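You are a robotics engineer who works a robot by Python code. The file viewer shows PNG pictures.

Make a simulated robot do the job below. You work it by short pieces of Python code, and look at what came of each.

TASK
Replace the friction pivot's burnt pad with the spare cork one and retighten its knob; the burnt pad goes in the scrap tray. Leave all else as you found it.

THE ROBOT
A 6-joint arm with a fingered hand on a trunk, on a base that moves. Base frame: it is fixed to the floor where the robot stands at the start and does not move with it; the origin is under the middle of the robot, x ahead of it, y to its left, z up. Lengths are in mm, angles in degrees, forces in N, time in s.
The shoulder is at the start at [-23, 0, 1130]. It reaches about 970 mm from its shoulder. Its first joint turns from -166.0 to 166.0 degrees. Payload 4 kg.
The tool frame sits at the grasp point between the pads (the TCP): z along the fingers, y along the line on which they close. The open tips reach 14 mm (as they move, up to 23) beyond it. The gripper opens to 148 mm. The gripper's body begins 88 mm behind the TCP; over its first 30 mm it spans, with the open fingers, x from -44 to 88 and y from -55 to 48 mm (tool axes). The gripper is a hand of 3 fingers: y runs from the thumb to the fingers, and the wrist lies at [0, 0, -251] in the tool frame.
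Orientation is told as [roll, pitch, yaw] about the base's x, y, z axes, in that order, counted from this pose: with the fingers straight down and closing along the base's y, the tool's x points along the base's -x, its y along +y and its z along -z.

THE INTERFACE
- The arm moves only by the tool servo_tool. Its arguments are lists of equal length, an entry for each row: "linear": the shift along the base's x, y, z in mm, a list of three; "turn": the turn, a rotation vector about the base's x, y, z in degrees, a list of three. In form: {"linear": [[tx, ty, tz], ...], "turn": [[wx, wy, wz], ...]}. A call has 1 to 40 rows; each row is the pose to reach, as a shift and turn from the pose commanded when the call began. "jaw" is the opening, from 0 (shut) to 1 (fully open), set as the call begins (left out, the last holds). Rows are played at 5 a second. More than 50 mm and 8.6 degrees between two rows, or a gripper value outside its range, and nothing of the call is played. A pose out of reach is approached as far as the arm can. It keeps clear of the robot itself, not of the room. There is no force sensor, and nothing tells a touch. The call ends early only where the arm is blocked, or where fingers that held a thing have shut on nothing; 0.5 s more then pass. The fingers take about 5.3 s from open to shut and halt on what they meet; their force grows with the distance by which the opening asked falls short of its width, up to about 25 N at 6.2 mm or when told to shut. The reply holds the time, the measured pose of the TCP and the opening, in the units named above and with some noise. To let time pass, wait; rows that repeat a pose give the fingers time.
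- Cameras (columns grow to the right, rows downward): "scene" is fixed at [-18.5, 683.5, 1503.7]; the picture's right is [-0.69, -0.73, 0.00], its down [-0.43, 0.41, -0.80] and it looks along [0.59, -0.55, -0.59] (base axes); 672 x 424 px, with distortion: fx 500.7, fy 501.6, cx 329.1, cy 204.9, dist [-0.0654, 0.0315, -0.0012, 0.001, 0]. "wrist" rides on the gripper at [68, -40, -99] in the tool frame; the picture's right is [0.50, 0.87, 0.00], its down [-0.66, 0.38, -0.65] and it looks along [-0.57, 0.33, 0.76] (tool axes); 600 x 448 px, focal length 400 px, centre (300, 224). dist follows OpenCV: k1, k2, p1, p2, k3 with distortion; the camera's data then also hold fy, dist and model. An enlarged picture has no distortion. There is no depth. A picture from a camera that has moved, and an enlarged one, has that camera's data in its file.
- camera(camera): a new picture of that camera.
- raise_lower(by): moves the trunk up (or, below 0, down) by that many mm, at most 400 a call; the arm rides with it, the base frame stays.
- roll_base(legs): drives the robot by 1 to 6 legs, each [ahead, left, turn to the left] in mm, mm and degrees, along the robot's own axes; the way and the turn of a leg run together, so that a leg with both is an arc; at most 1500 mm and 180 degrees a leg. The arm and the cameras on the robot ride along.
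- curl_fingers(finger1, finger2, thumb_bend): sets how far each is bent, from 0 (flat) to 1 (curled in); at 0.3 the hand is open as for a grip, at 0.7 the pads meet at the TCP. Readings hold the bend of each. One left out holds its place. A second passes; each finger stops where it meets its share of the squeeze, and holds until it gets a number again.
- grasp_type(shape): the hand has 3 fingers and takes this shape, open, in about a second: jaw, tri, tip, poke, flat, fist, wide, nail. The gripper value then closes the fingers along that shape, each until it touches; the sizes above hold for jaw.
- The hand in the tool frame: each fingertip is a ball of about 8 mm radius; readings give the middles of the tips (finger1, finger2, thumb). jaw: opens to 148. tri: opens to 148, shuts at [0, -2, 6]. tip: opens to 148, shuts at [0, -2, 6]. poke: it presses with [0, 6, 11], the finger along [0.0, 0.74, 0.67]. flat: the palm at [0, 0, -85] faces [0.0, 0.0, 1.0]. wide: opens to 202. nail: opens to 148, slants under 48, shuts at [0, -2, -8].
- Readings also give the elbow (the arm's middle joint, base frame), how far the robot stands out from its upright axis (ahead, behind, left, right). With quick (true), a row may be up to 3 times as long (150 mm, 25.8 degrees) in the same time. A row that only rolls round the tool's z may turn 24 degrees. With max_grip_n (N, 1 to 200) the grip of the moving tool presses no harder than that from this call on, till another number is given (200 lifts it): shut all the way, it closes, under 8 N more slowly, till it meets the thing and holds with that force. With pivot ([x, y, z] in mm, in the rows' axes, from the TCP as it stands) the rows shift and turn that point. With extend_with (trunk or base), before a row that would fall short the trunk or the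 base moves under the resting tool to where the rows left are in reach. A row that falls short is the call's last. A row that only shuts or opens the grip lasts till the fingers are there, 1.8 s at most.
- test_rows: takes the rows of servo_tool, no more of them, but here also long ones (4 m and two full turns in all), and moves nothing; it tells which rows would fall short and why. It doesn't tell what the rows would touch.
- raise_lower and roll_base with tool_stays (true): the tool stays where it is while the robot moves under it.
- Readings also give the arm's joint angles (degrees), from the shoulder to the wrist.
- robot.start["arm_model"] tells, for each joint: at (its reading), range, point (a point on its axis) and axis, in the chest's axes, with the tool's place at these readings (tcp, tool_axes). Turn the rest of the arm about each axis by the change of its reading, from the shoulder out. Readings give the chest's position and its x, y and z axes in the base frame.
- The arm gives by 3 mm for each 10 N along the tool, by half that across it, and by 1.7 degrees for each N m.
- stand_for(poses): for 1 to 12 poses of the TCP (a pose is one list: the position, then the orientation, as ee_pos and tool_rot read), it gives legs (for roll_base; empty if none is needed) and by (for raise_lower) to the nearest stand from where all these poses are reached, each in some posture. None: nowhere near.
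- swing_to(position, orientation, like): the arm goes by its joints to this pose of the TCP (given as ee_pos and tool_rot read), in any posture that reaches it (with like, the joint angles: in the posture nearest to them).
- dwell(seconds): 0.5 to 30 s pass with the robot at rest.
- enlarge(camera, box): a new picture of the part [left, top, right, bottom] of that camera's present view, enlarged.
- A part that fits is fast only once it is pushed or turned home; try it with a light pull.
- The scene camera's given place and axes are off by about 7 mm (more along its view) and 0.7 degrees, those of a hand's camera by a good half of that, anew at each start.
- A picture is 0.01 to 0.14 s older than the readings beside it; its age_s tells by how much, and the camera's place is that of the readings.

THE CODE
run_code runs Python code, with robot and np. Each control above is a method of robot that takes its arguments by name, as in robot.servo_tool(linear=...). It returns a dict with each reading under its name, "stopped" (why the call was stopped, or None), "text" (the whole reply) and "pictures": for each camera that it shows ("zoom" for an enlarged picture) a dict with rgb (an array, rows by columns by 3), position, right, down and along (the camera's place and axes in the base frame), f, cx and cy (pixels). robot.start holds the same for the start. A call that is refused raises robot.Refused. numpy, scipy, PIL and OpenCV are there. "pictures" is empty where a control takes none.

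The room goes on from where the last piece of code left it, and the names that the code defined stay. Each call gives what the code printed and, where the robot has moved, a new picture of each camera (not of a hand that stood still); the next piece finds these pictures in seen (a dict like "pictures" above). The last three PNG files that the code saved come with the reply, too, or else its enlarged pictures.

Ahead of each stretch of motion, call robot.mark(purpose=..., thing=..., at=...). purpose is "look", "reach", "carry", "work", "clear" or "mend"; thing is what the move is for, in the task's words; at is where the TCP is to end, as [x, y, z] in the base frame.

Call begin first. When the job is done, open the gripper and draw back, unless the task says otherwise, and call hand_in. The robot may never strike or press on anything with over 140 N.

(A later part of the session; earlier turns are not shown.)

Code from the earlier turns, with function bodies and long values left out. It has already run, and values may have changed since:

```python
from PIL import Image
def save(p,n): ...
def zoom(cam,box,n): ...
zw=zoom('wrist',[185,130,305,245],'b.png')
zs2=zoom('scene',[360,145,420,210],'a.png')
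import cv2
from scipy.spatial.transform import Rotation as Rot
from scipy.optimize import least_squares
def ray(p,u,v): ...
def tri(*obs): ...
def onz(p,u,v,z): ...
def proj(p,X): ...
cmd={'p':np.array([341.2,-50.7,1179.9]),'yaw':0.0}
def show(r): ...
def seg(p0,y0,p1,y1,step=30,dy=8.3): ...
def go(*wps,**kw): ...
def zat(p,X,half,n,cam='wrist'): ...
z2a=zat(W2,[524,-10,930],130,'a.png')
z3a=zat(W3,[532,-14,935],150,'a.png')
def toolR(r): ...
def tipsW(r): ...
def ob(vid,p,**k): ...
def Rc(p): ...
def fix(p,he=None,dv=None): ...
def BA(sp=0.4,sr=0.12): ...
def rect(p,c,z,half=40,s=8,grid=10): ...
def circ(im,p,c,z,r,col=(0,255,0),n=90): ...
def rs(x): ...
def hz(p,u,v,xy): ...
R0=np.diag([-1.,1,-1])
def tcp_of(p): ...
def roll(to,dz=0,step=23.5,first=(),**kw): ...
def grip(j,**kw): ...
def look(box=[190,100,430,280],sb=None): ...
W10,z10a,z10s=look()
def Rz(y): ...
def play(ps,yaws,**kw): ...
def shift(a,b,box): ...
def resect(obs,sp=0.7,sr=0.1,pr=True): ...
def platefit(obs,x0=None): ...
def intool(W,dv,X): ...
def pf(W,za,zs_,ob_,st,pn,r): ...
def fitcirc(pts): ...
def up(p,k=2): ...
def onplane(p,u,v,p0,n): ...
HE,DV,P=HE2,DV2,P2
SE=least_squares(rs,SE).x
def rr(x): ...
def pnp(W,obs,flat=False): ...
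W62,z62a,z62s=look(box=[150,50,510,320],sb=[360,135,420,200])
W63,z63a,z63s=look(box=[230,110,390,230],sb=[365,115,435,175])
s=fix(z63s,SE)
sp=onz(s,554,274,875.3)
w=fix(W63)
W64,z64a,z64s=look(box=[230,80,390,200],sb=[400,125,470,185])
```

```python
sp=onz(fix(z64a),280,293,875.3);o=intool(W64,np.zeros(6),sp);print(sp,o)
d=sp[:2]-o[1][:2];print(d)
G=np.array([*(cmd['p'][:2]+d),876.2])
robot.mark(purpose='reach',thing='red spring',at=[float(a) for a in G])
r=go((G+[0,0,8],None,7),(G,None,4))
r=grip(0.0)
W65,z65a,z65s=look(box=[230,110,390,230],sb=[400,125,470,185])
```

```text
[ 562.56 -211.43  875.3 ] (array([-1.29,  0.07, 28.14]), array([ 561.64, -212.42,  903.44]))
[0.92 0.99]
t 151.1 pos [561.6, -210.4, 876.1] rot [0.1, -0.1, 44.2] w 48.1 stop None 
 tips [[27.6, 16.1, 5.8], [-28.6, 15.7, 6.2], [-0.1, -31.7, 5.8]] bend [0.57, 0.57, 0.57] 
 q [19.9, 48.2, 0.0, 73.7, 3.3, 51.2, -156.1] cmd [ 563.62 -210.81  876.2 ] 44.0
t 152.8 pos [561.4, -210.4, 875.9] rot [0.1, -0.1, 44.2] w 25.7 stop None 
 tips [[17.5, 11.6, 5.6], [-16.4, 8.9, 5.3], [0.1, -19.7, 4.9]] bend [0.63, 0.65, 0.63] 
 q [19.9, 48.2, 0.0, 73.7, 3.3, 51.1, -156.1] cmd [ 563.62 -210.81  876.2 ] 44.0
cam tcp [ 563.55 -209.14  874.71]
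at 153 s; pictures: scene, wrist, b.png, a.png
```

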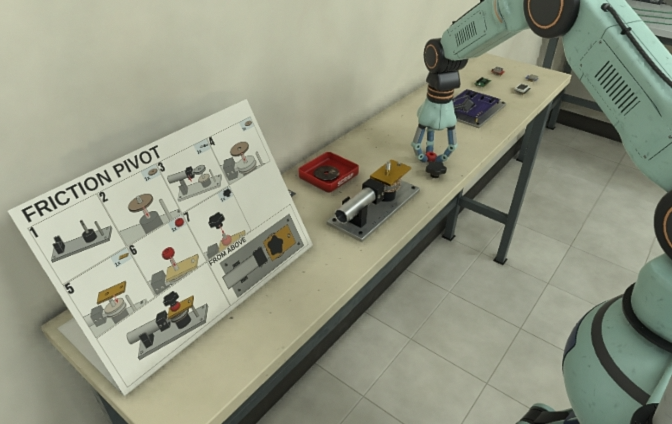

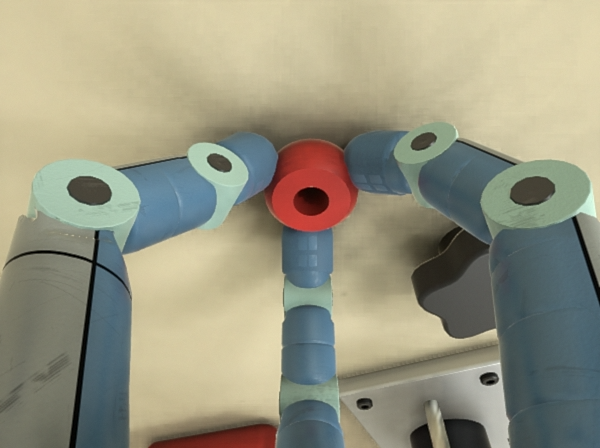

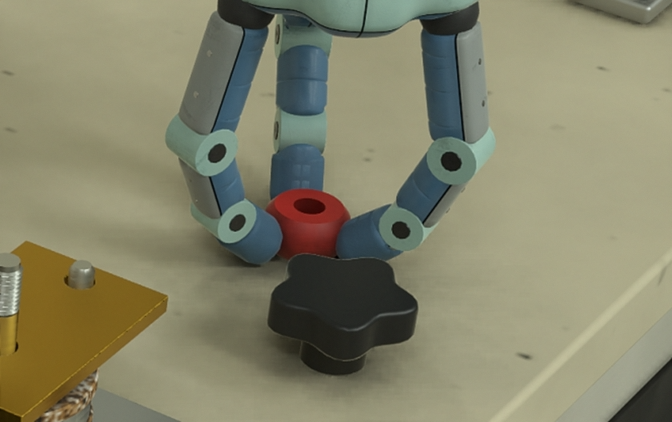

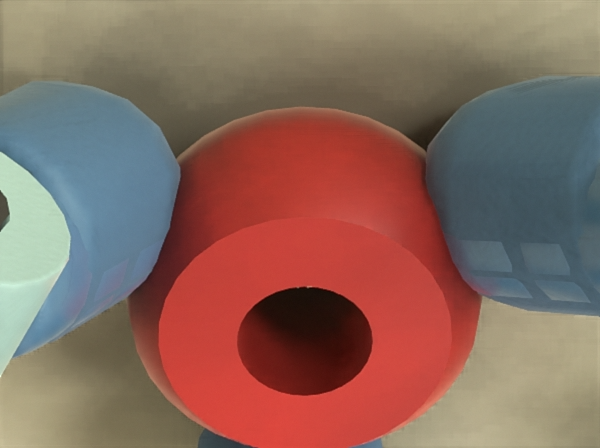

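```python
robot.mark(purpose='carry',thing='red spring',at=[529,-6,941])
r=go((cmd['p']+[0,0,10],None,5),([561,-203,920],44,20),([550,-140,975],43,30),([535,-45,992],41,33),([530,-12,989],40,17),([529,-7.0,983],40,8),([529,-7.0,974.5],40,4.5))
W66,z66a,z66s=look(box=[230,110,390,230],sb=[360,135,420,200]);z66b=zoom('wrist',[150,0,350,150],'c.png')
```

```text
t 156.2 pos [529.5, -6.6, 974.8] rot [-0.1, -0.1, 40.4] w 25.7 stop None 
 tips [[18.2, 10.5, 5.2], [-16.4, 8.9, 5.3], [0.1, -19.7, 4.9]] bend [0.63, 0.65, 0.63] 
 q [0.7, 29.5, 0.0, 90.8, 0.1, 52.3, -131.2] cmd [529.   -7.  974.5] 40.0
cam tcp [529.2   -6.02 975.11]
at 156 s; pictures: scene, wrist, b.png, a.png, c.png
```

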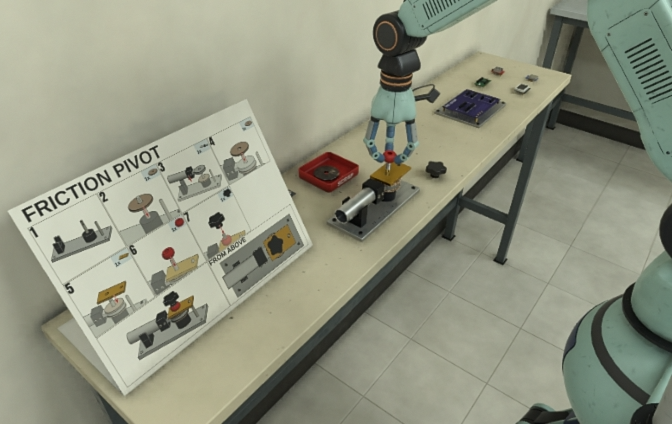

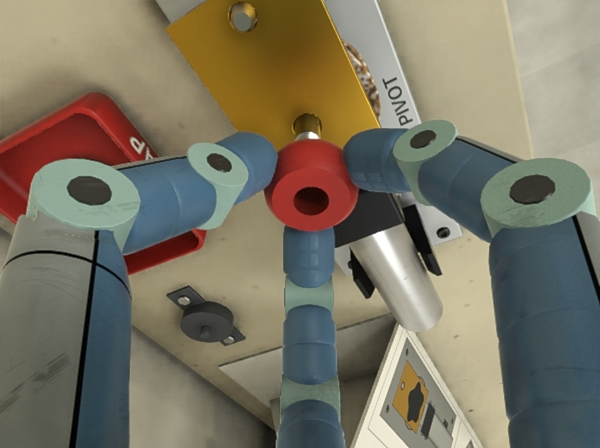

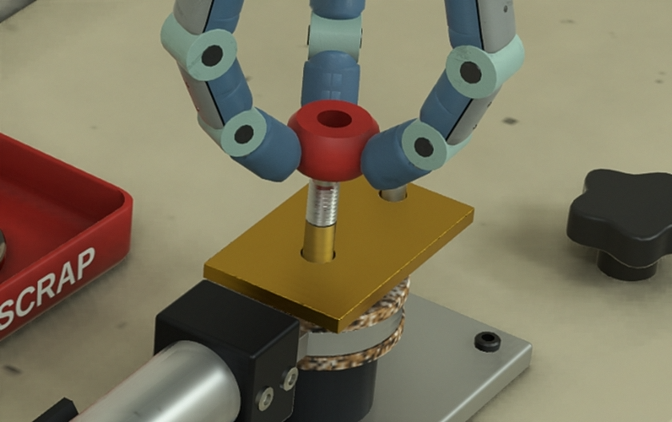

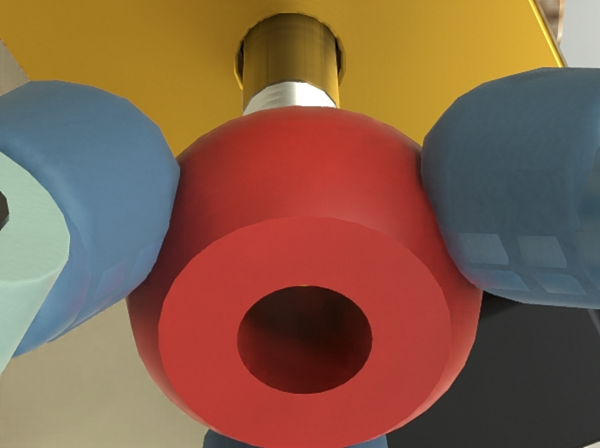

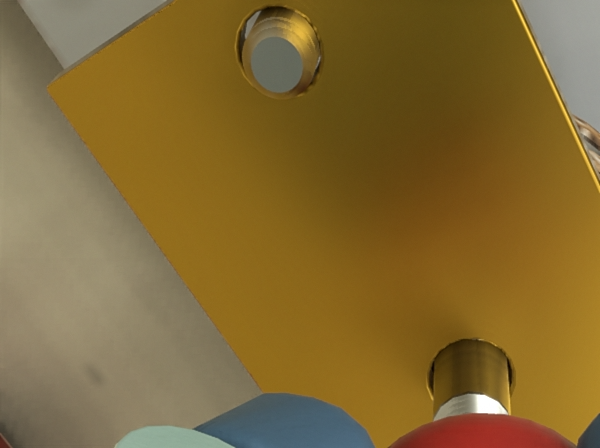

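```python
dv=resect([(z66b,'pin',277,65),(W66,'s2',443,234),(W66,'peg',206.5,335),(W66,'scr',184.5,301.5)])
a=fix(z66a,dv=dv);s=fix(z66s,SE);t=intool(W66,dv,P['stud'])[1];print(t)
h,e=tri((a,305,338),(s,334,119.5));print(h,e,onz(a,305,338,t[2]-0.3),onz(s,334,119.5,t[2]-0.3),P['stud'])
print('stud in scene',onz(fix(z62s,SE),325,175,954.8),'stud shank u',proj(a,[*P['stud'][:2],932]))
```

```text
dv [ 0.29 -0.4   0.04 -0.03 -0.02 -0.05] res [-0.02  0.04  0.6  -0.32 -1.12  0.19 -0.41 -0.52]
[529.59  -6.49 975.12]
[527.95  -7.17 975.39] [0.05, 0.05] [528.13  -6.72 974.82] [528.49  -7.91 974.82] [528.94  -6.22 954.83]
stud in scene [528.82  -6.36 954.8 ] stud shank u [292.34  96.34]
at 156 s; pictures: none, as the robot has not moved
```

```python
r=go(([529.8,-6.3,972.5],None,3),([529.8,-6.3,964],None,2.2))
W67,z67a,z67s=look(box=[230,110,390,230],sb=[360,135,420,200]);print(shift(z66a,z67a,[170,230,440,440]),shift(z66s,z67s,[295,100,372,160]))
```

```text
t 157.7 pos [529.8, -5.5, 963.7] rot [0.0, -0.1, 40.4] w 25.7 stop None 
 tips [[18.2, 10.5, 5.2], [-16.4, 8.9, 5.3], [0.1, -19.7, 4.9]] bend [0.63, 0.64, 0.63] 
 q [0.7, 30.6, 0.0, 90.9, 0.2, 51.1, -131.2] cmd [529.8  -6.3 964. ] 40.0
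cam tcp [529.92  -6.49 963.76]
(np.float32(-0.49), np.float32(0.91), 0.982) (np.float32(-5.73), np.float32(28.49), 0.98)
at 158 s; pictures: scene, wrist, b.png, a.png
```

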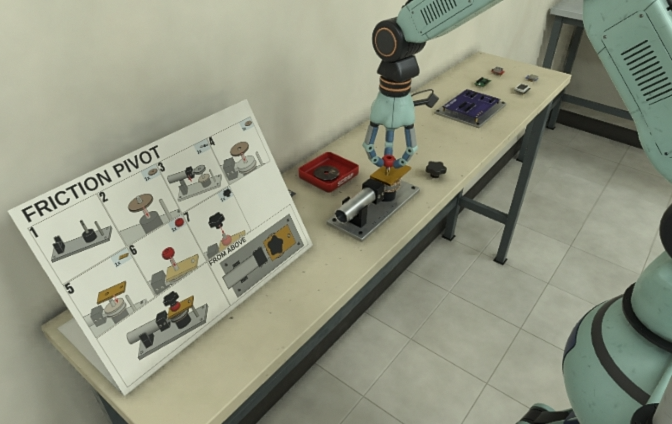

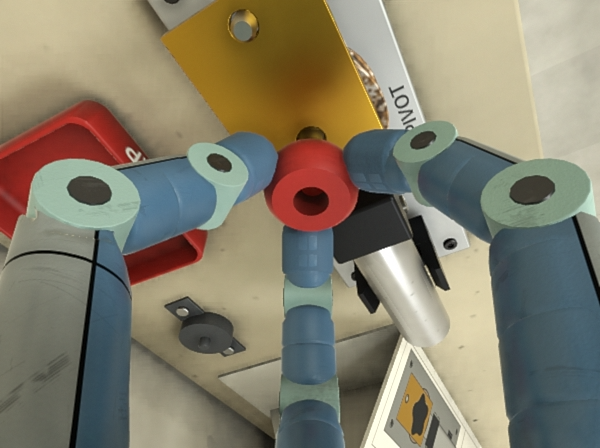

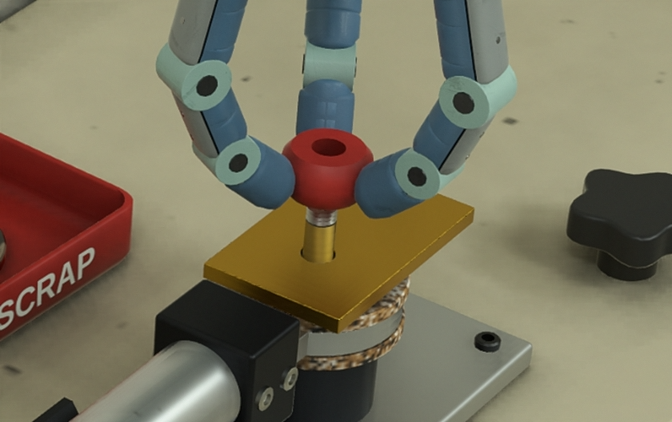

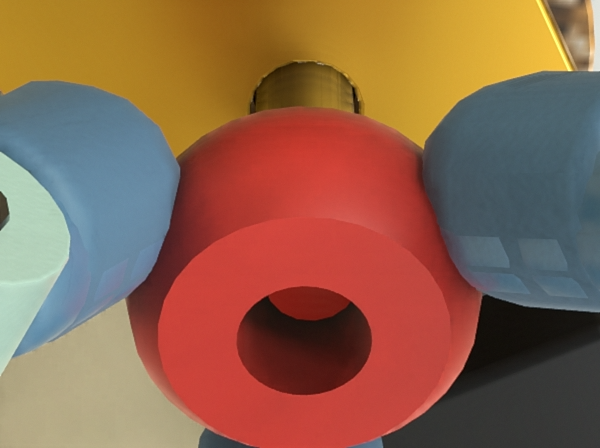

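```python
r=go(([529.8,-6.3,947],None,5.7),([529.8,-6.3,941.3],None,2.9))
robot.mark(purpose='clear',thing='red spring',at=[530,-6,980])
r=grip(0.28)
W68,z68a,z68s=look(box=[230,110,390,230],sb=[360,135,420,200]);save(z68s,'c.png')
r=go(([529.8,-6.3,980],None,13),jaw=0.46)
robot.mark(purpose='reach',thing='knob',at=[511,-164,883])
r=go(([526,-35,986],43,29),([516,-115,975],48,30),([512,-155,935],51,28),([511.2,-163.8,918],52,10),([511.2,-163.8,910],52,8),max_grip_n=200)
W69,z69a,z69s=look(box=[190,60,430,240],sb=[360,135,450,205])
```

```text
t 159.1 pos [529.0, -6.0, 941.1] rot [-0.1, -0.1, 40.4] w 25.7 stop None 
 tips [[18.2, 10.5, 5.2], [-16.4, 8.9, 5.3], [0.1, -19.7, 4.9]] bend [0.63, 0.65, 0.63] 
 q [0.6, 32.5, 0.0, 91.8, 0.1, 48.3, -131.1] cmd [529.8  -6.3 941.3] 40.0
t 160.1 pos [529.0, -6.0, 941.4] rot [-0.1, -0.1, 40.4] w 41.1 stop None 
 tips [[25.0, 14.6, 6.1], [-25.0, 14.7, 5.8], [0.0, -27.9, 5.9]] bend [0.59, 0.59, 0.59] 
 q [0.6, 32.4, 0.0, 91.8, 0.1, 48.3, -131.1] cmd [529.8  -6.3 941.3] 40.0
cam tcp [529.78  -6.62 940.95]
t 161.2 pos [529.5, -5.6, 979.4] rot [-0.1, -0.1, 40.4] w 67.5 stop None 
 tips [[35.5, 21.0, 5.5], [-37.8, 21.0, 5.6], [0.5, -42.1, 6.2]] bend [0.52, 0.52, 0.52] 
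 q [0.5, 29.3, 0.0, 90.3, 0.1, 53.0, -131.0] cmd [529.8  -6.3 980. ] 40.0
t 163.8 pos [510.8, -162.4, 910.3] rot [0.1, -0.4, 52.2] w 67.5 stop None 
 tips [[35.5, 21.0, 5.5], [-37.8, 21.0, 5.6], [0.5, -42.1, 6.2]] bend [0.52, 0.52, 0.52] 
 q [17.4, 36.4, 0.0, 91.1, 3.4, 45.6, -161.9] cmd [ 511.2 -163.8  910. ] 52.0
cam tcp [ 511.85 -163.64  910.95]
at 164 s; pictures: scene, wrist, c.png, b.png, a.png
```

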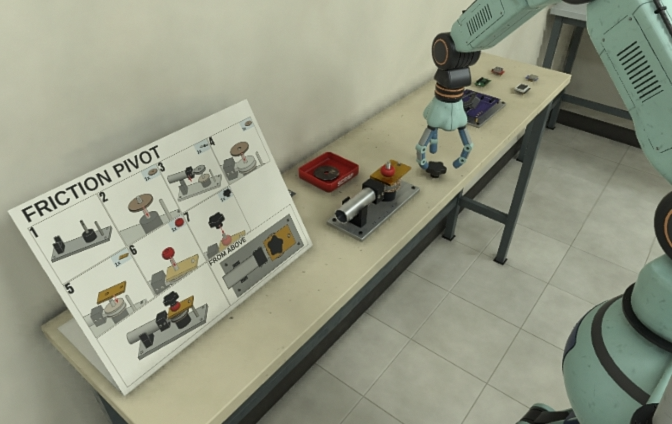

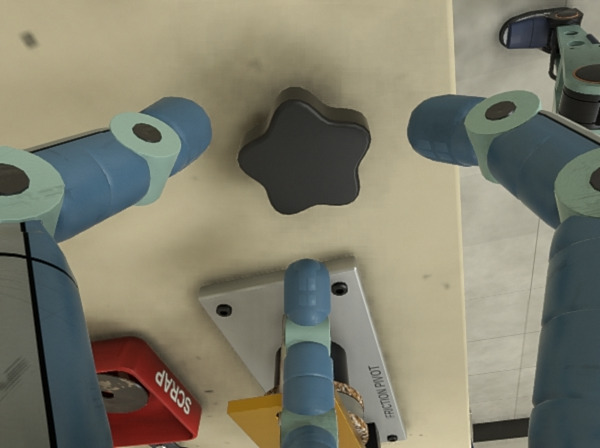

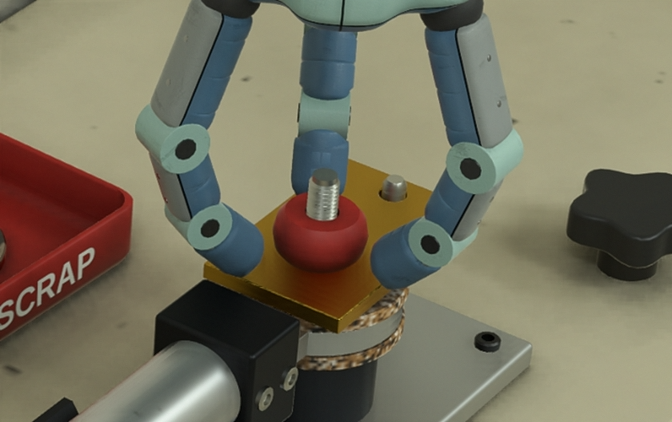

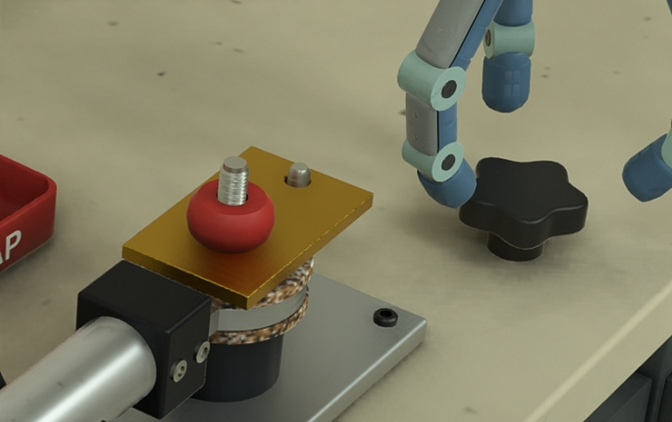

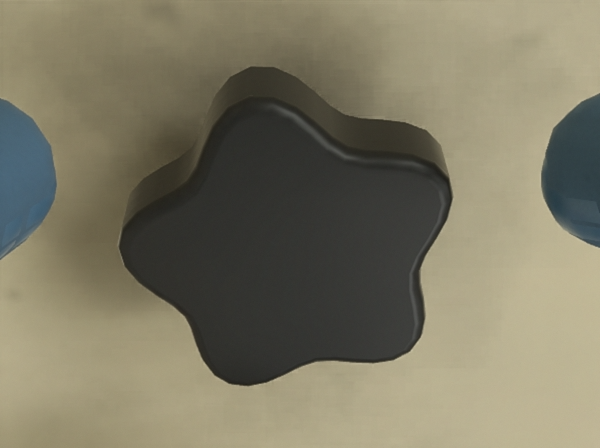

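```python
TILT=Rot.from_rotvec([0.2,0.12,0],degrees=True)
r=go(([511.4,-164.0,890],None,7),([511.4,-164.0,882.5],None,4))
r=grip(0.0)
W70,z70a,z70s=look(sb=[405,125,475,185]);print(shift(z10a,z70a,[180,50,440,420]),shift(z10a,z70a,[100,220,500,425]));save(z70a,'c.png')
if 38<r['gripper_width']<46:
    robot.mark(purpose='carry',thing='knob',at=[529,-6,970])
    r=go((cmd['p']+[0,0,10],None,5),([512,-160,925],54,20),([517,-115,985],60,30),([526,-40,1000],69,30),([529,-12,997],75,15),([529.3,-6.6,990],76,9),([529.3,-6.6,981],76,4.5))
    W71,z71a,z71s=look();print(shift(z10a,z71a,[180,50,440,420]),shift(z10a,z71a,[100,220,500,425]))
```

```text
t 165.2 pos [510.9, -164.2, 880.7] rot [0.0, -0.4, 52.2] w 67.5 stop None 
 tips [[35.5, 21.0, 5.5], [-37.8, 21.0, 5.6], [0.5, -42.1, 6.2]] bend [0.52, 0.52, 0.52] 
 q [17.3, 39.3, 0.0, 91.1, 3.6, 42.5, -162.1] cmd [ 511.4 -164.   882.5] 52.0
t 167.0 pos [510.9, -164.2, 880.9] rot [0.0, -0.4, 52.2] w 41.7 stop None 
 tips [[24.1, 14.0, 5.6], [-26.0, 16.5, 5.6], [0.6, -26.4, 5.0]] bend [0.6, 0.58, 0.59] 
 q [17.3, 39.3, 0.0, 91.2, 3.6, 42.5, -162.1] cmd [ 511.4 -164.   882.5] 52.0
cam tcp [ 511.83 -165.13  881.59]
(np.float32(-2.12), np.float32(20.69), 0.75) (np.float32(-0.49), np.float32(20.67), 0.827)
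t 170.5 pos [528.9, -7.3, 982.4] rot [-0.1, -0.2, 75.9] w 42.1 stop None 
 tips [[24.1, 14.0, 5.6], [-26.0, 15.3, 5.0], [0.6, -26.4, 5.0]] bend [0.6, 0.58, 0.59] 
 q [0.7, 28.9, 0.0, 90.5, 0.3, 53.1, -166.8] cmd [529.3  -6.6 981. ] 76.0
cam tcp [529.12  -6.16 982.13]
(np.float32(-5.34), np.float32(22.36), 0.864) (np.float32(-3.78), np.float32(22.21), 0.912)
at 170 s; pictures: scene, wrist, c.png, b.png, a.png
```

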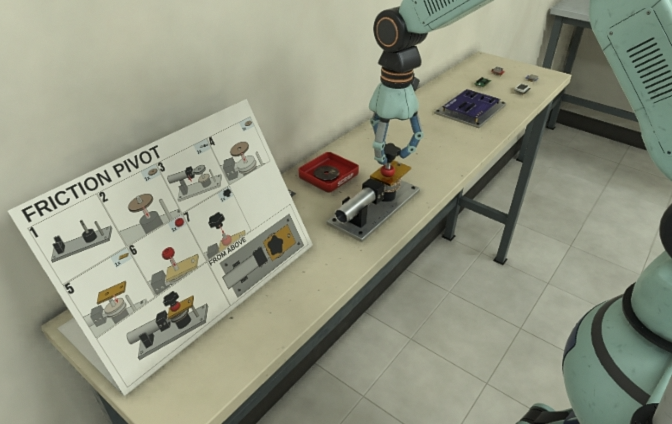

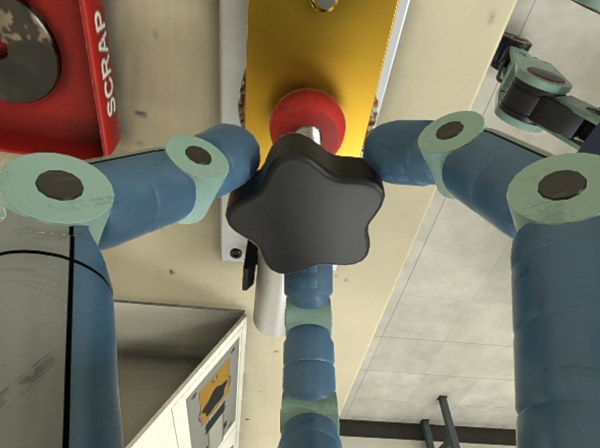

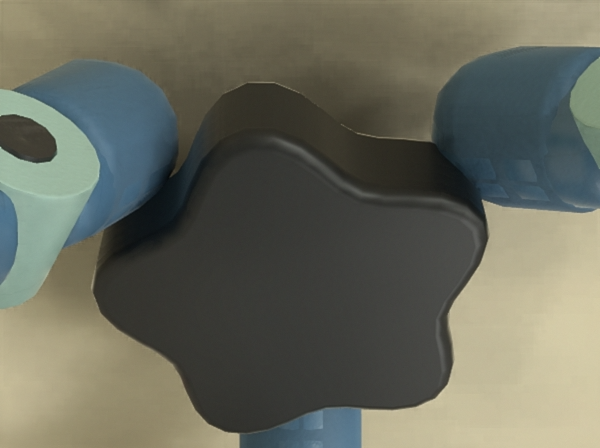

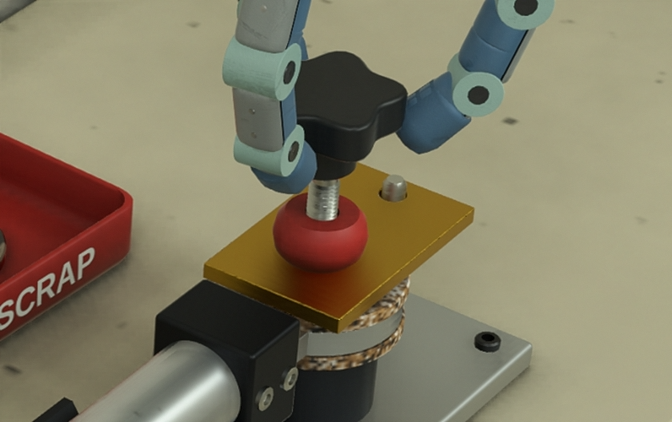

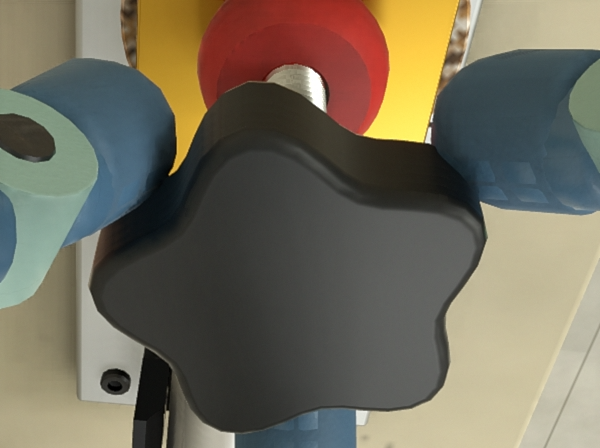

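```python
def knobpts(x,g):
    th=np.radians(np.arange(0,360,3));r=g[0]+g[1]*np.cos(5*th)
    R=Rot.from_rotvec([x[3],x[4],0],degrees=True)*Rz(x[5])
    return [x[:3]+R.apply(np.stack([r*np.cos(th),r*np.sin(th),np.full_like(th,z)],1)) for z in (-1.2,-g[2])]+[x[:3]+R.apply(np.stack([g[3]*np.cos(th),g[3]*np.sin(th),np.full_like(th,-g[4])],1))]
def dseg(q,poly):
    a=poly;b=np.roll(poly,-1,0);e=b-a;t=np.clip(((q-a)*e).sum(1)/(e*e).sum(1),0,1);d=q-(a+t[:,None]*e);i=np.argmin((d*d).sum(1));return np.linalg.norm(d[i])*np.sign(e[i,0]*d[i,1]-e[i,1]*d[i,0])
dv10=resect([(W10,'pin',328,9.5),(z10a,'s2',111,404)]);dv71=resect([(z71a,'s2',115,383)])
def draw(p,x,g,k,crop=None):
    q=up(p,k);im=(255*(q['rgb']/255.)**0.6).astype(np.uint8)
    for c,col in zip(knobpts(x,g),((0,255,0),(0,255,255),(255,0,255))):
        for u,v in proj(q,c): cv2.circle(im,(int(round(u)),int(round(v))),1,col,-1)
    return im if crop is None else im[crop[1]*k:crop[3]*k,crop[0]*k:crop[2]*k]
g=np.array([22.4,3.1,12.5,10.5,24.5])
x10=np.array([528.9,-6.2,976.5,0,0,10.]);x71=np.array([529,-5,986,0,0,10.])
from scipy.ndimage import map_coordinates,gaussian_filter
def edgefit(views,x,g,fitg=False,iters=(9,5,3,3)):
    for rng in iters:
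        E=[]
        for p,wt,sc_ in views:
            G=gaussian_filter(np.log(p['rgb'].astype(float).max(2)+15),0.8);cs=[proj(p,c) for c in knobpts(x,g)]
            m=np.zeros((G.shape[0]*2,G.shape[1]*2),np.uint8)
            for t in np.linspace(0,1,30): cv2.fillPoly(m,[np.round(2*(cs[0]*t+cs[1]*(1-t))).astype(np.int32)],1)
            hub=[proj(p,knobpts(x,np.r_[g[:4],zz])[2]) for zz in np.linspace(g[2],g[4],10)]
            for h_ in hub: cv2.fillPoly(m,[np.round(2*h_).astype(np.int32)],1)
            for k,c in enumerate(cs):
                tg=np.roll(c,-1,0)-np.roll(c,1,0);n=np.stack([tg[:,1],-tg[:,0]],1);n/=np.linalg.norm(n,axis=1)[:,None]
                if ((c-c.mean(0))*n).sum()<0:n=-n
                for q,nn in zip(c,n):
                    o=np.round(2*(q+1.5*nn)).astype(int)
                    if not(0<=o[1]<m.shape[0] and 0<=o[0]<m.shape[1]) or m[o[1],o[0]]: continue
                    ts=np.arange(-rng*sc_,rng*sc_+.1,.25);pr=map_coordinates(G,[q[1]+ts*nn[1],q[0]+ts*nn[0]],order=1,mode='nearest');d=np.gradient(pr)*4;i=np.argmax(d)
                    if d[i]>0.13 and 0<i<len(ts)-1 and pr[max(0,i-8)]<np.log(105): E.append((p,wt,k,q+ts[i]*nn))
        def res(y):
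            gg=y[6:] if fitg else g;K=knobpts(y[:6],gg);cache={id(p):[proj(p,c) for c in K] for p,_,_ in views}
            return np.r_[[dseg(q,cache[id(p)][k])*wt for p,wt,k,q in E],(gg-g)*0.5]
        f=least_squares(res,np.r_[x,g] if fitg else x,loss='soft_l1',f_scale=0.7);x=f.x[:6];g=f.x[6:] if fitg else g
    print(x,g,len(E),np.median(np.abs(f.fun)));return x,g
V10=[(fix(z10a,dv=dv10),0.7,2),(fix(z10s,SE),1.2,0.8)];V71=[(fix(z71a,dv=dv71),0.7,2),(fix(z71s,SE),1.2,0.8)]
x10,g=edgefit(V10,x10,g,True);x71,_=edgefit(V71,x71,g)
Image.fromarray(np.hstack([draw(V10[0][0],x10,g,1),draw(V71[0][0],x71,g,1)])).save('a.png')
Image.fromarray(np.hstack([draw(V10[1][0],x10,g,3,[230,30,440,280]),draw(V71[1][0],x71,g,3,[230,30,440,280])])).save('b.png')
print(intool(W10,dv10,x10[:3]),intool(W71,dv71,x71[:3]))
```

```text
dv [-13.21  -5.78   4.67  -0.46   2.35   5.34] res [-54.57  -4.11  61.4    5.54]
dv [-34.97  -6.18   0.45  -0.43   2.62   2.71] res [27.76  2.55]
[530.67  -5.62 977.33  -1.4    1.6    9.51] [22.51  2.86 12.03 10.92 27.13] 106 0.21278798191478157
[533.62  -8.14 983.76  -2.65   0.99   9.16] [22.51  2.86 12.03 10.92 27.13] 108 0.18939249450810086
(array([-13.24, -23.27,   0.75]), array([505.75, -15.27, 979.14])) (array([-15.38, -45.33,  -2.65]), array([486.08, -14.28, 983.18]))
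at 170 s; pictures: a.png, b.png
```

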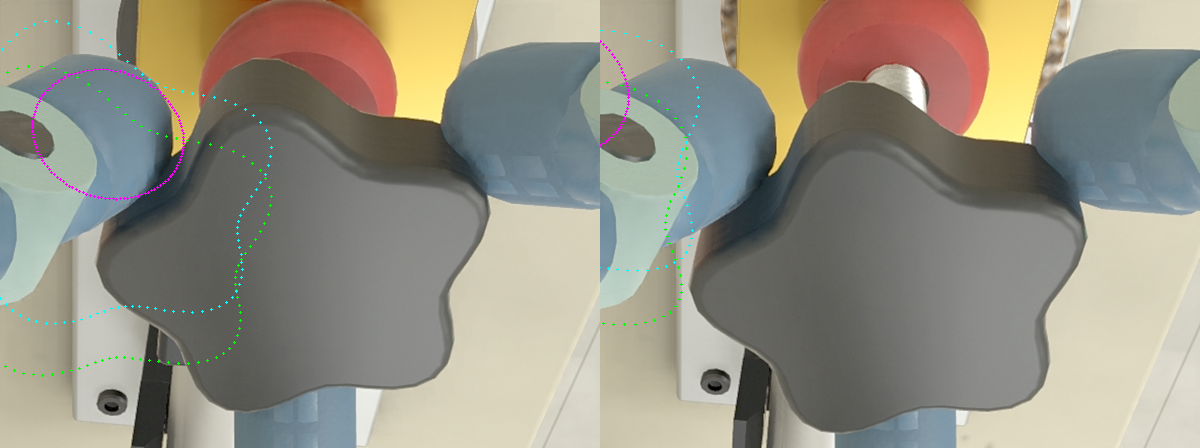

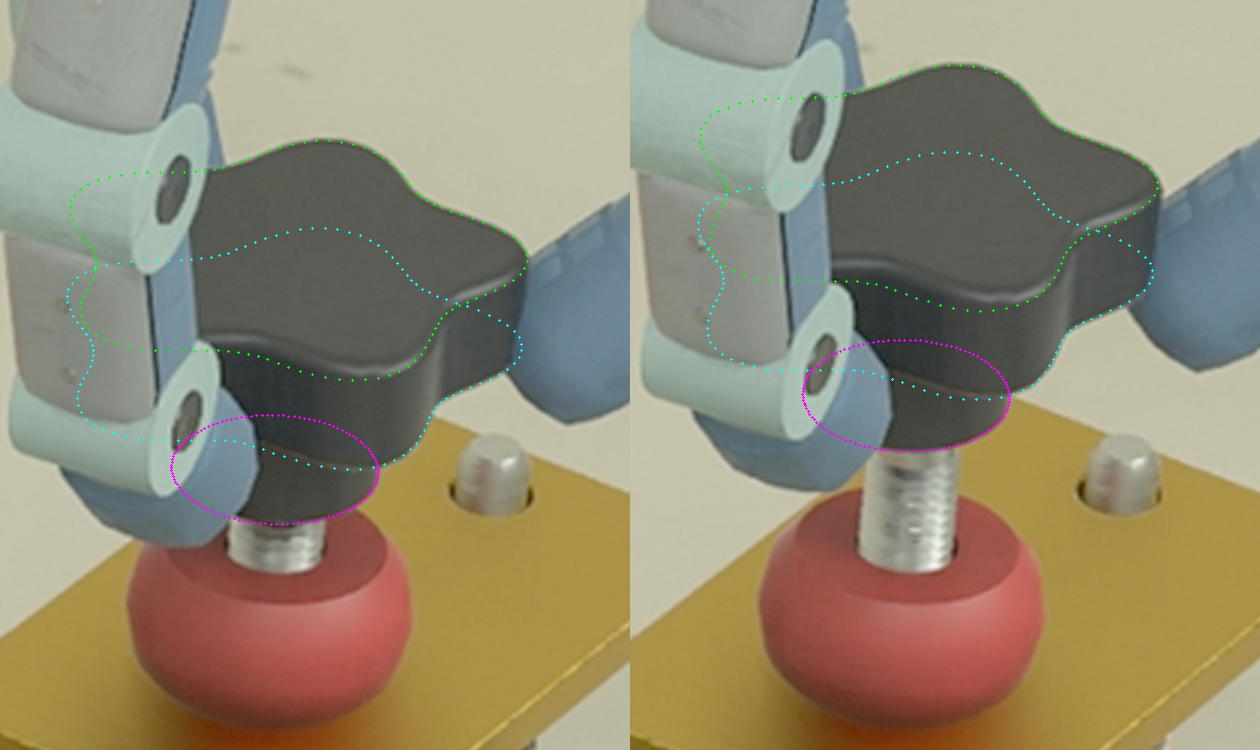

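```python
P['s4']=P['s2']+P['s3']-P['s1']
z71b=zoom('wrist',[250,0,400,112],'c.png')
dv10=resect([(W10,'pin',328,9.5),(z10a,'s4',111,404)]);dv71=resect([(z71a,'s4',115,383)])
V10=[(fix(z10a,dv=dv10),0.7,2),(fix(z10s,SE),1.2,0.8)];V71=[(fix(z71a,dv=dv71),0.7,2),(fix(z71s,SE),1.2,0.8)]
x10,g=edgefit(V10,np.array([529.5,-6.2,977,0,0,9.5]),g,True);x71,_=edgefit(V71,np.array([529.5,-5,986.5,0,0,9.5]),g)
Image.fromarray(np.hstack([draw(V10[0][0],x10,g,1),draw(V71[0][0],x71,g,1)])).save('a.png')
Image.fromarray(np.hstack([draw(V10[1][0],x10,g,3,[230,30,440,280]),draw(V71[1][0],x71,g,3,[230,30,440,280])])).save('b.png')
print(intool(W10,dv10,x10[:3]),intool(W71,dv71,x71[:3]))
print('hub bottoms',knobpts(x10,g)[2].mean(0),knobpts(x71,g)[2].mean(0))
x4,_=edgefit([(fix(z3a,dv=DV[3]),0.7,2),(fix(z2a,dv=DV[2]),0.7,2),(fix(zw,dv=DV[0]),0.7,1),(fix(zs2,SE),1.2,0.8)],np.array([529.5,-6.4,967,0,0,63]),g);print(knobpts(x4,g)[2].mean(0))
```

```text
dv [ 0.04 -0.82  0.18 -0.   -0.    0.  ] res [ 0.28 -0.87 -0.11  0.41]
dv [ 0.06 -0.17 -0.18 -0.03 -0.01 -0.  ] res [-0.01 -0.2 ]
[529.1   -5.78 978.38  -0.01   0.36  11.02] [21.78  2.89 12.   10.29 27.81] 215 0.451152156566311
[528.38  -3.44 988.66  -0.    -0.05  10.43] [21.78  2.89 12.   10.29 27.81] 217 0.39994484274148795
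(array([-0.95,  1.13, -4.26]), array([529.98,  -6.97, 974.11])) (array([-2.68,  1.49, -6.74]), array([529.19,  -6.38, 981.92]))
hub bottoms [528.92  -5.78 950.56] [528.41  -3.44 960.85]
[528.94  -6.18 968.83  -0.44  -0.23  62.25] [21.78  2.89 12.   10.29 27.81] 480 0.5079520380028011
[529.05  -6.39 941.02]
at 170 s; pictures: c.png, a.png, b.png
```

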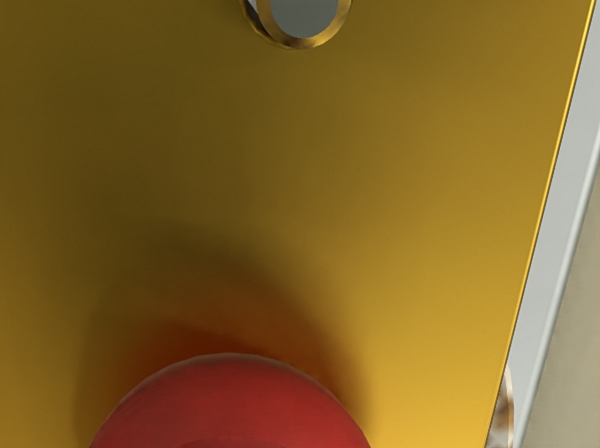

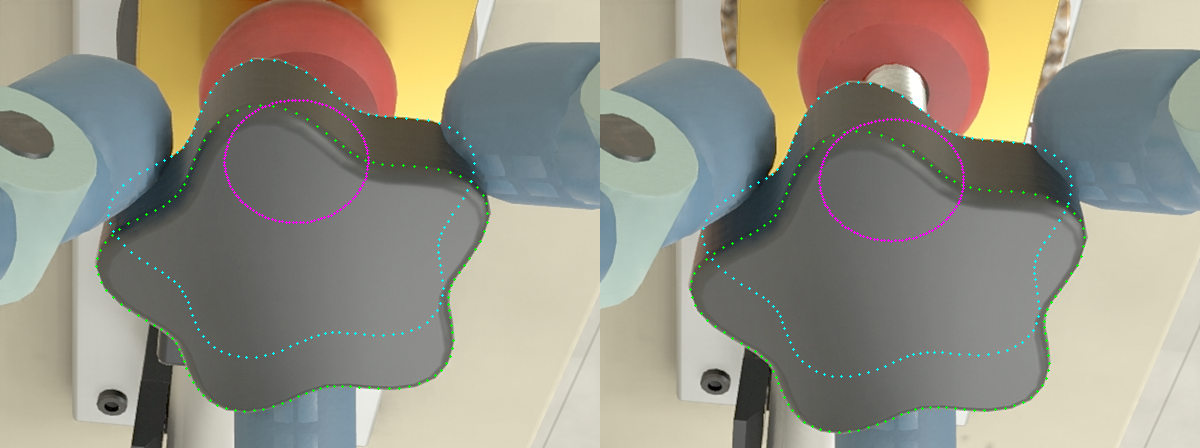

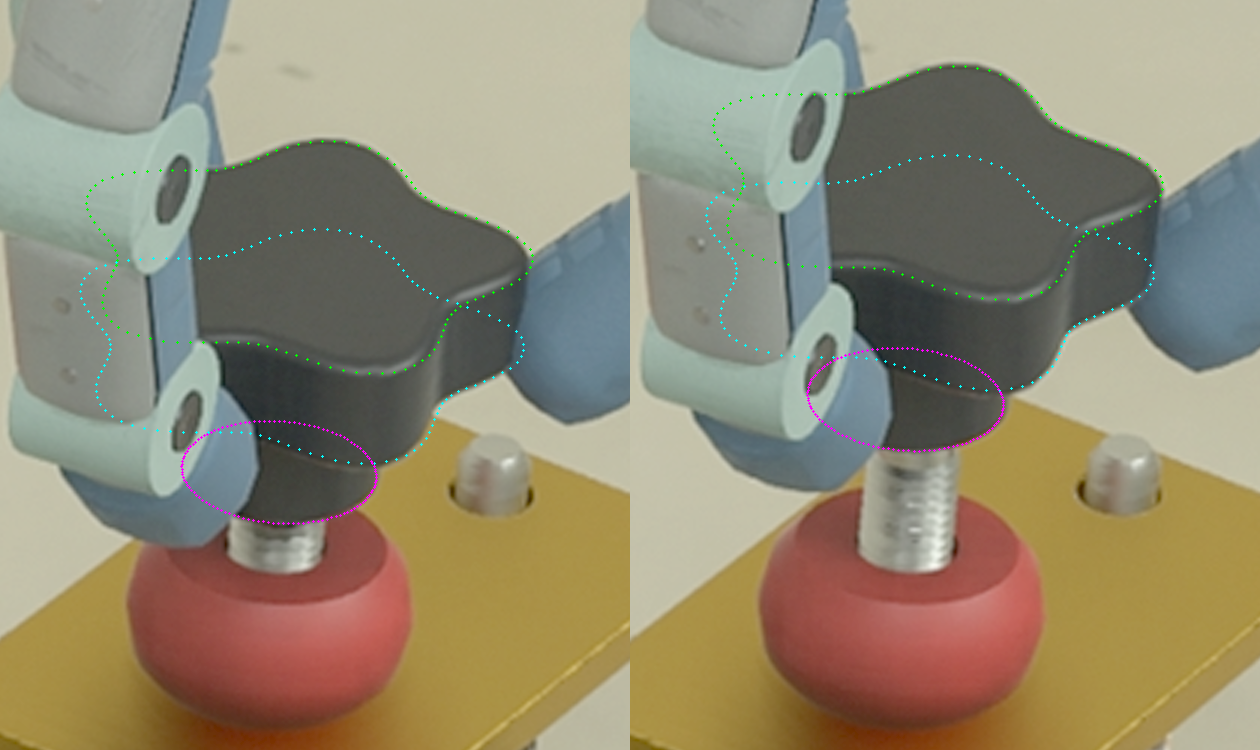

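```python
r=go(([529.9,-9.6,979.5],None,2),([529.9,-9.6,976.2],None,2))
def knobnow(xg,sb=None):
    W,za,zs_=look(sb=sb)
    x,_=edgefit([(fix(za),0.7,2),(fix(zs_,SE),1.2,0.8)],np.array(xg,float),g);return W,za,zs_,x
W72,z72a,z72s,x72=knobnow([529,-6,983.7,0,0,10.4])
sh=shift(z71a,z72a,[95,363,137,403]);print(sh,shift(z71a,z72a,[180,130,440,430]))
dv72=resect([(z72a,'s4',115+sh[0],383+sh[1])]);x72,_=edgefit([(fix(z72a,dv=dv72),0.7,2),(fix(z72s,SE),1.2,0.8)],x72,g);print(intool(W72,dv72,x72[:3]),knobpts(x72,g)[2].mean(0))
```

```text
t 171.6 pos [531.5, -9.6, 974.3] rot [-0.1, -0.2, 75.9] w 42.1 stop None 
 tips [[24.1, 14.0, 5.6], [-25.5, 16.2, 5.1], [0.6, -26.4, 5.0]] bend [0.6, 0.58, 0.59] 
 q [1.0, 29.6, 0.0, 90.6, 0.3, 52.4, -167.1] cmd [529.9  -9.6 976.2] 76.0
cam tcp [530.35  -9.21 975.84]
[529.4   -6.28 982.39   0.56  -0.04  10.79] [21.78  2.89 12.   10.29 27.81] 216 0.5028344448112932
(np.float32(0.04), np.float32(22.33), 0.99) (np.float32(1.14), np.float32(-1.02), 0.969)
dv [-0.09 -0.06 -0.06 -0.01  0.01  0.01] res [ 0.08 -0.05]
[529.29  -6.4  982.37   0.62  -0.28  10.65] [21.78  2.89 12.   10.29 27.81] 215 0.4932352264960466
(array([-2.59,  1.63, -6.58]), array([530.24,  -9.29, 975.77])) [529.42  -6.1  954.55]
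at 172 s; pictures: scene, wrist, b.png, a.png
```

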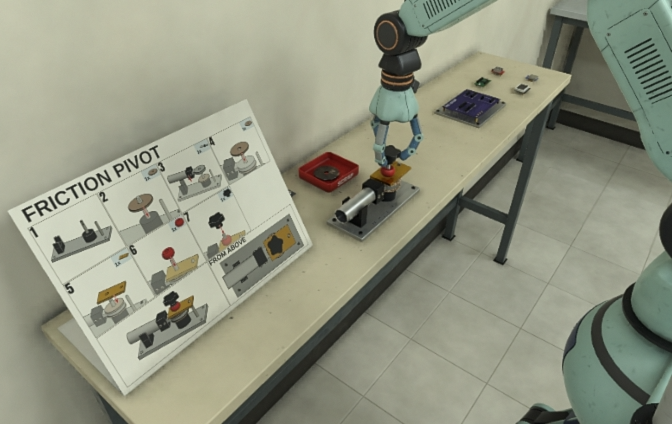

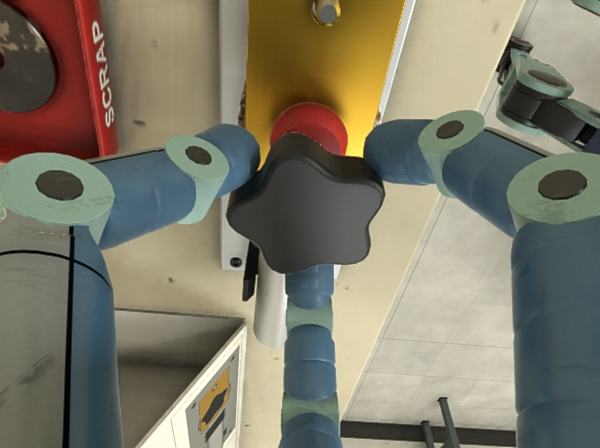

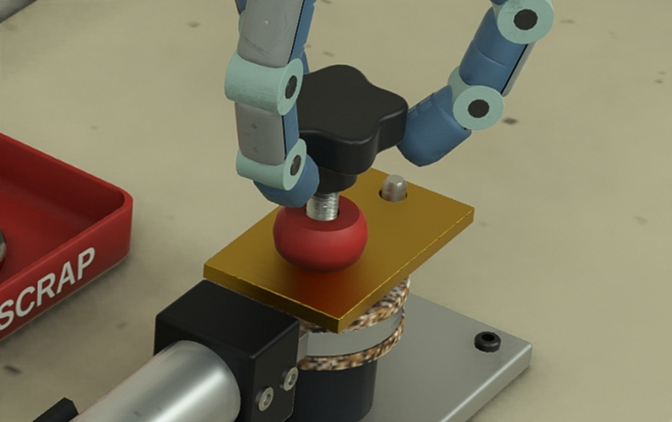

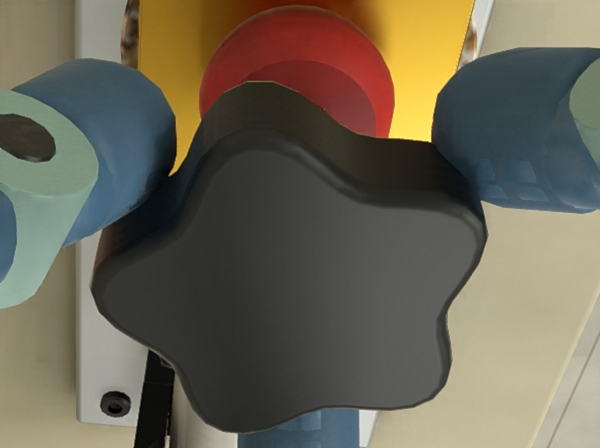

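```python
r=go(([529.6,-9.5,967.5],None,1.8))
W73,z73a,z73s,x73=knobnow([529,-6.2,975.3,0,0,10.5]);print(intool(W73,np.zeros(6),x73[:3]),shift(z72a,z73a,[180,130,440,430]),shift(z72s,z73s,[305,60,395,175]))
```

```text
t 172.8 pos [529.8, -9.0, 968.3] rot [-0.1, -0.2, 75.9] w 41.9 stop None 
 tips [[24.1, 14.0, 5.6], [-25.5, 16.2, 5.1], [0.6, -26.4, 5.0]] bend [0.6, 0.58, 0.59] 
 q [1.1, 30.1, 0.0, 91.0, 0.4, 51.4, -167.2] cmd [529.6  -9.5 967.5] 76.0
cam tcp [530.45  -9.57 968.31]
[529.41  -6.71 974.79   0.91   0.43  11.08] [21.78  2.89 12.   10.29 27.81] 207 0.5447238968412118
(array([-2.54,  1.7 , -6.47]), array([530.45,  -9.57, 968.31])) (np.float32(-0.07), np.float32(0.13), 0.981) (np.float32(0.4), np.float32(20.67), 0.961)
at 173 s; pictures: scene, wrist, b.png, a.png
```

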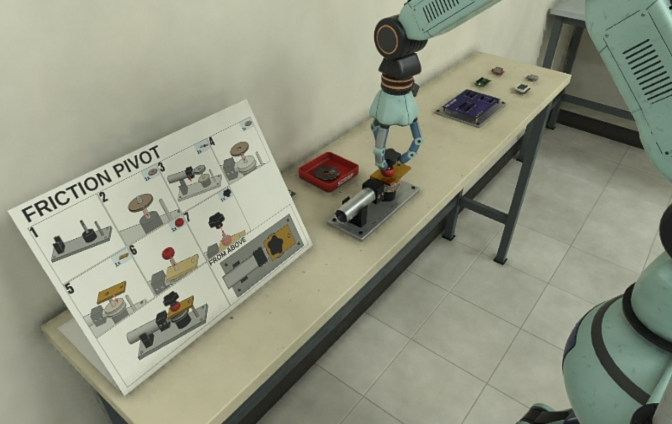

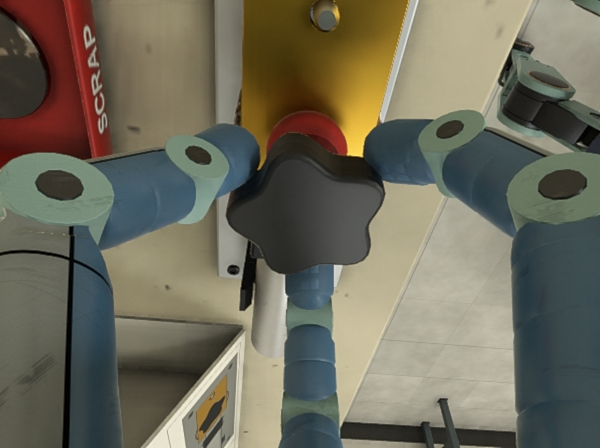

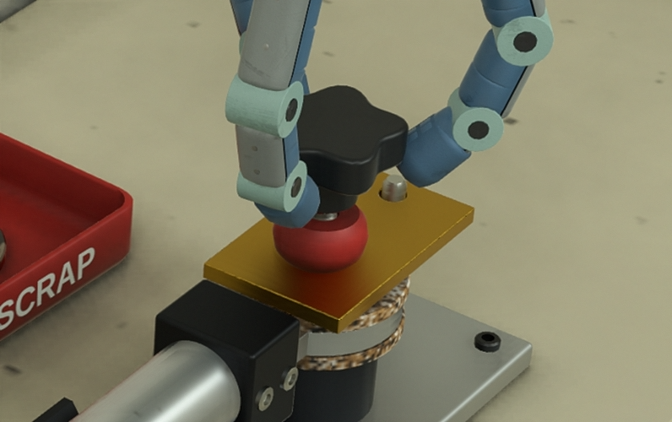

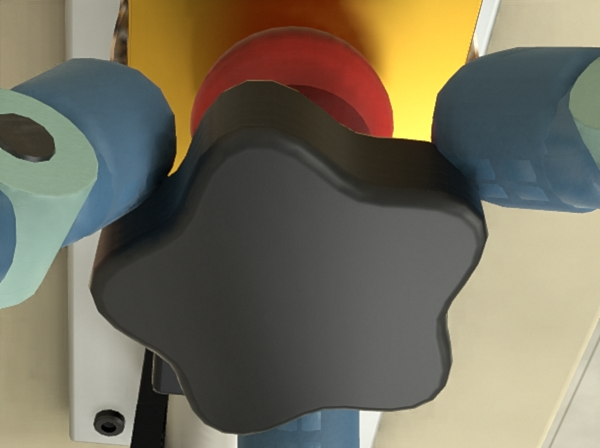

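```python
TILT=Rot.identity();cmd['R']=Rz(cmd['yaw'])
robot.mark(purpose='work',thing='knob',at=[529,-6,964])
off=R0@np.array([-2.55,1.65,0]);Cc=cmd['p']+Rz(76).apply(off);print(Cc)
ys=[76-4,76-12,76-26]+list(np.linspace(76-26,-260,15)[1:])
ps=[Cc-Rz(y).apply(off)+[0,0,-1.2*min(1,(76-y)/12)-1.5*(76-y)/360] for y in ys]
try: r=play(ps,ys)
except robot.Refused as e: print(e)
else:
    W74,z74a,z74s,x74=knobnow([529,-6.2,973.6,0,0,11-336]);print(intool(W74,np.zeros(6),x74[:3]),shift(z73a,z74a,[180,130,440,430]))
```

```text
[528.62  -6.63 967.5 ]
t 176.6 pos [529.7, -8.1, 966.6] rot [-0.1, -0.3, 100.0] w 41.9 stop None 
 tips [[24.1, 14.0, 5.6], [-25.5, 16.2, 5.1], [0.6, -26.4, 5.0]] bend [0.6, 0.58, 0.59] 
 q [1.0, 30.4, 0.0, 90.8, 0.5, 51.4, 168.6] cmd [530.68  -8.85 964.9 ] -260.0
cam tcp [531.09  -9.17 966.74]
[ 529.11   -6.93  973.38    0.74    0.82 -324.62] [21.78  2.89 12.   10.29 27.81] 169 0.6235159309241558
(array([-2.59,  1.54, -6.63]), array([531.09,  -9.17, 966.74])) (np.float32(1.09), np.float32(0.25), 0.766)
at 177 s; pictures: scene, wrist, b.png, a.png
```

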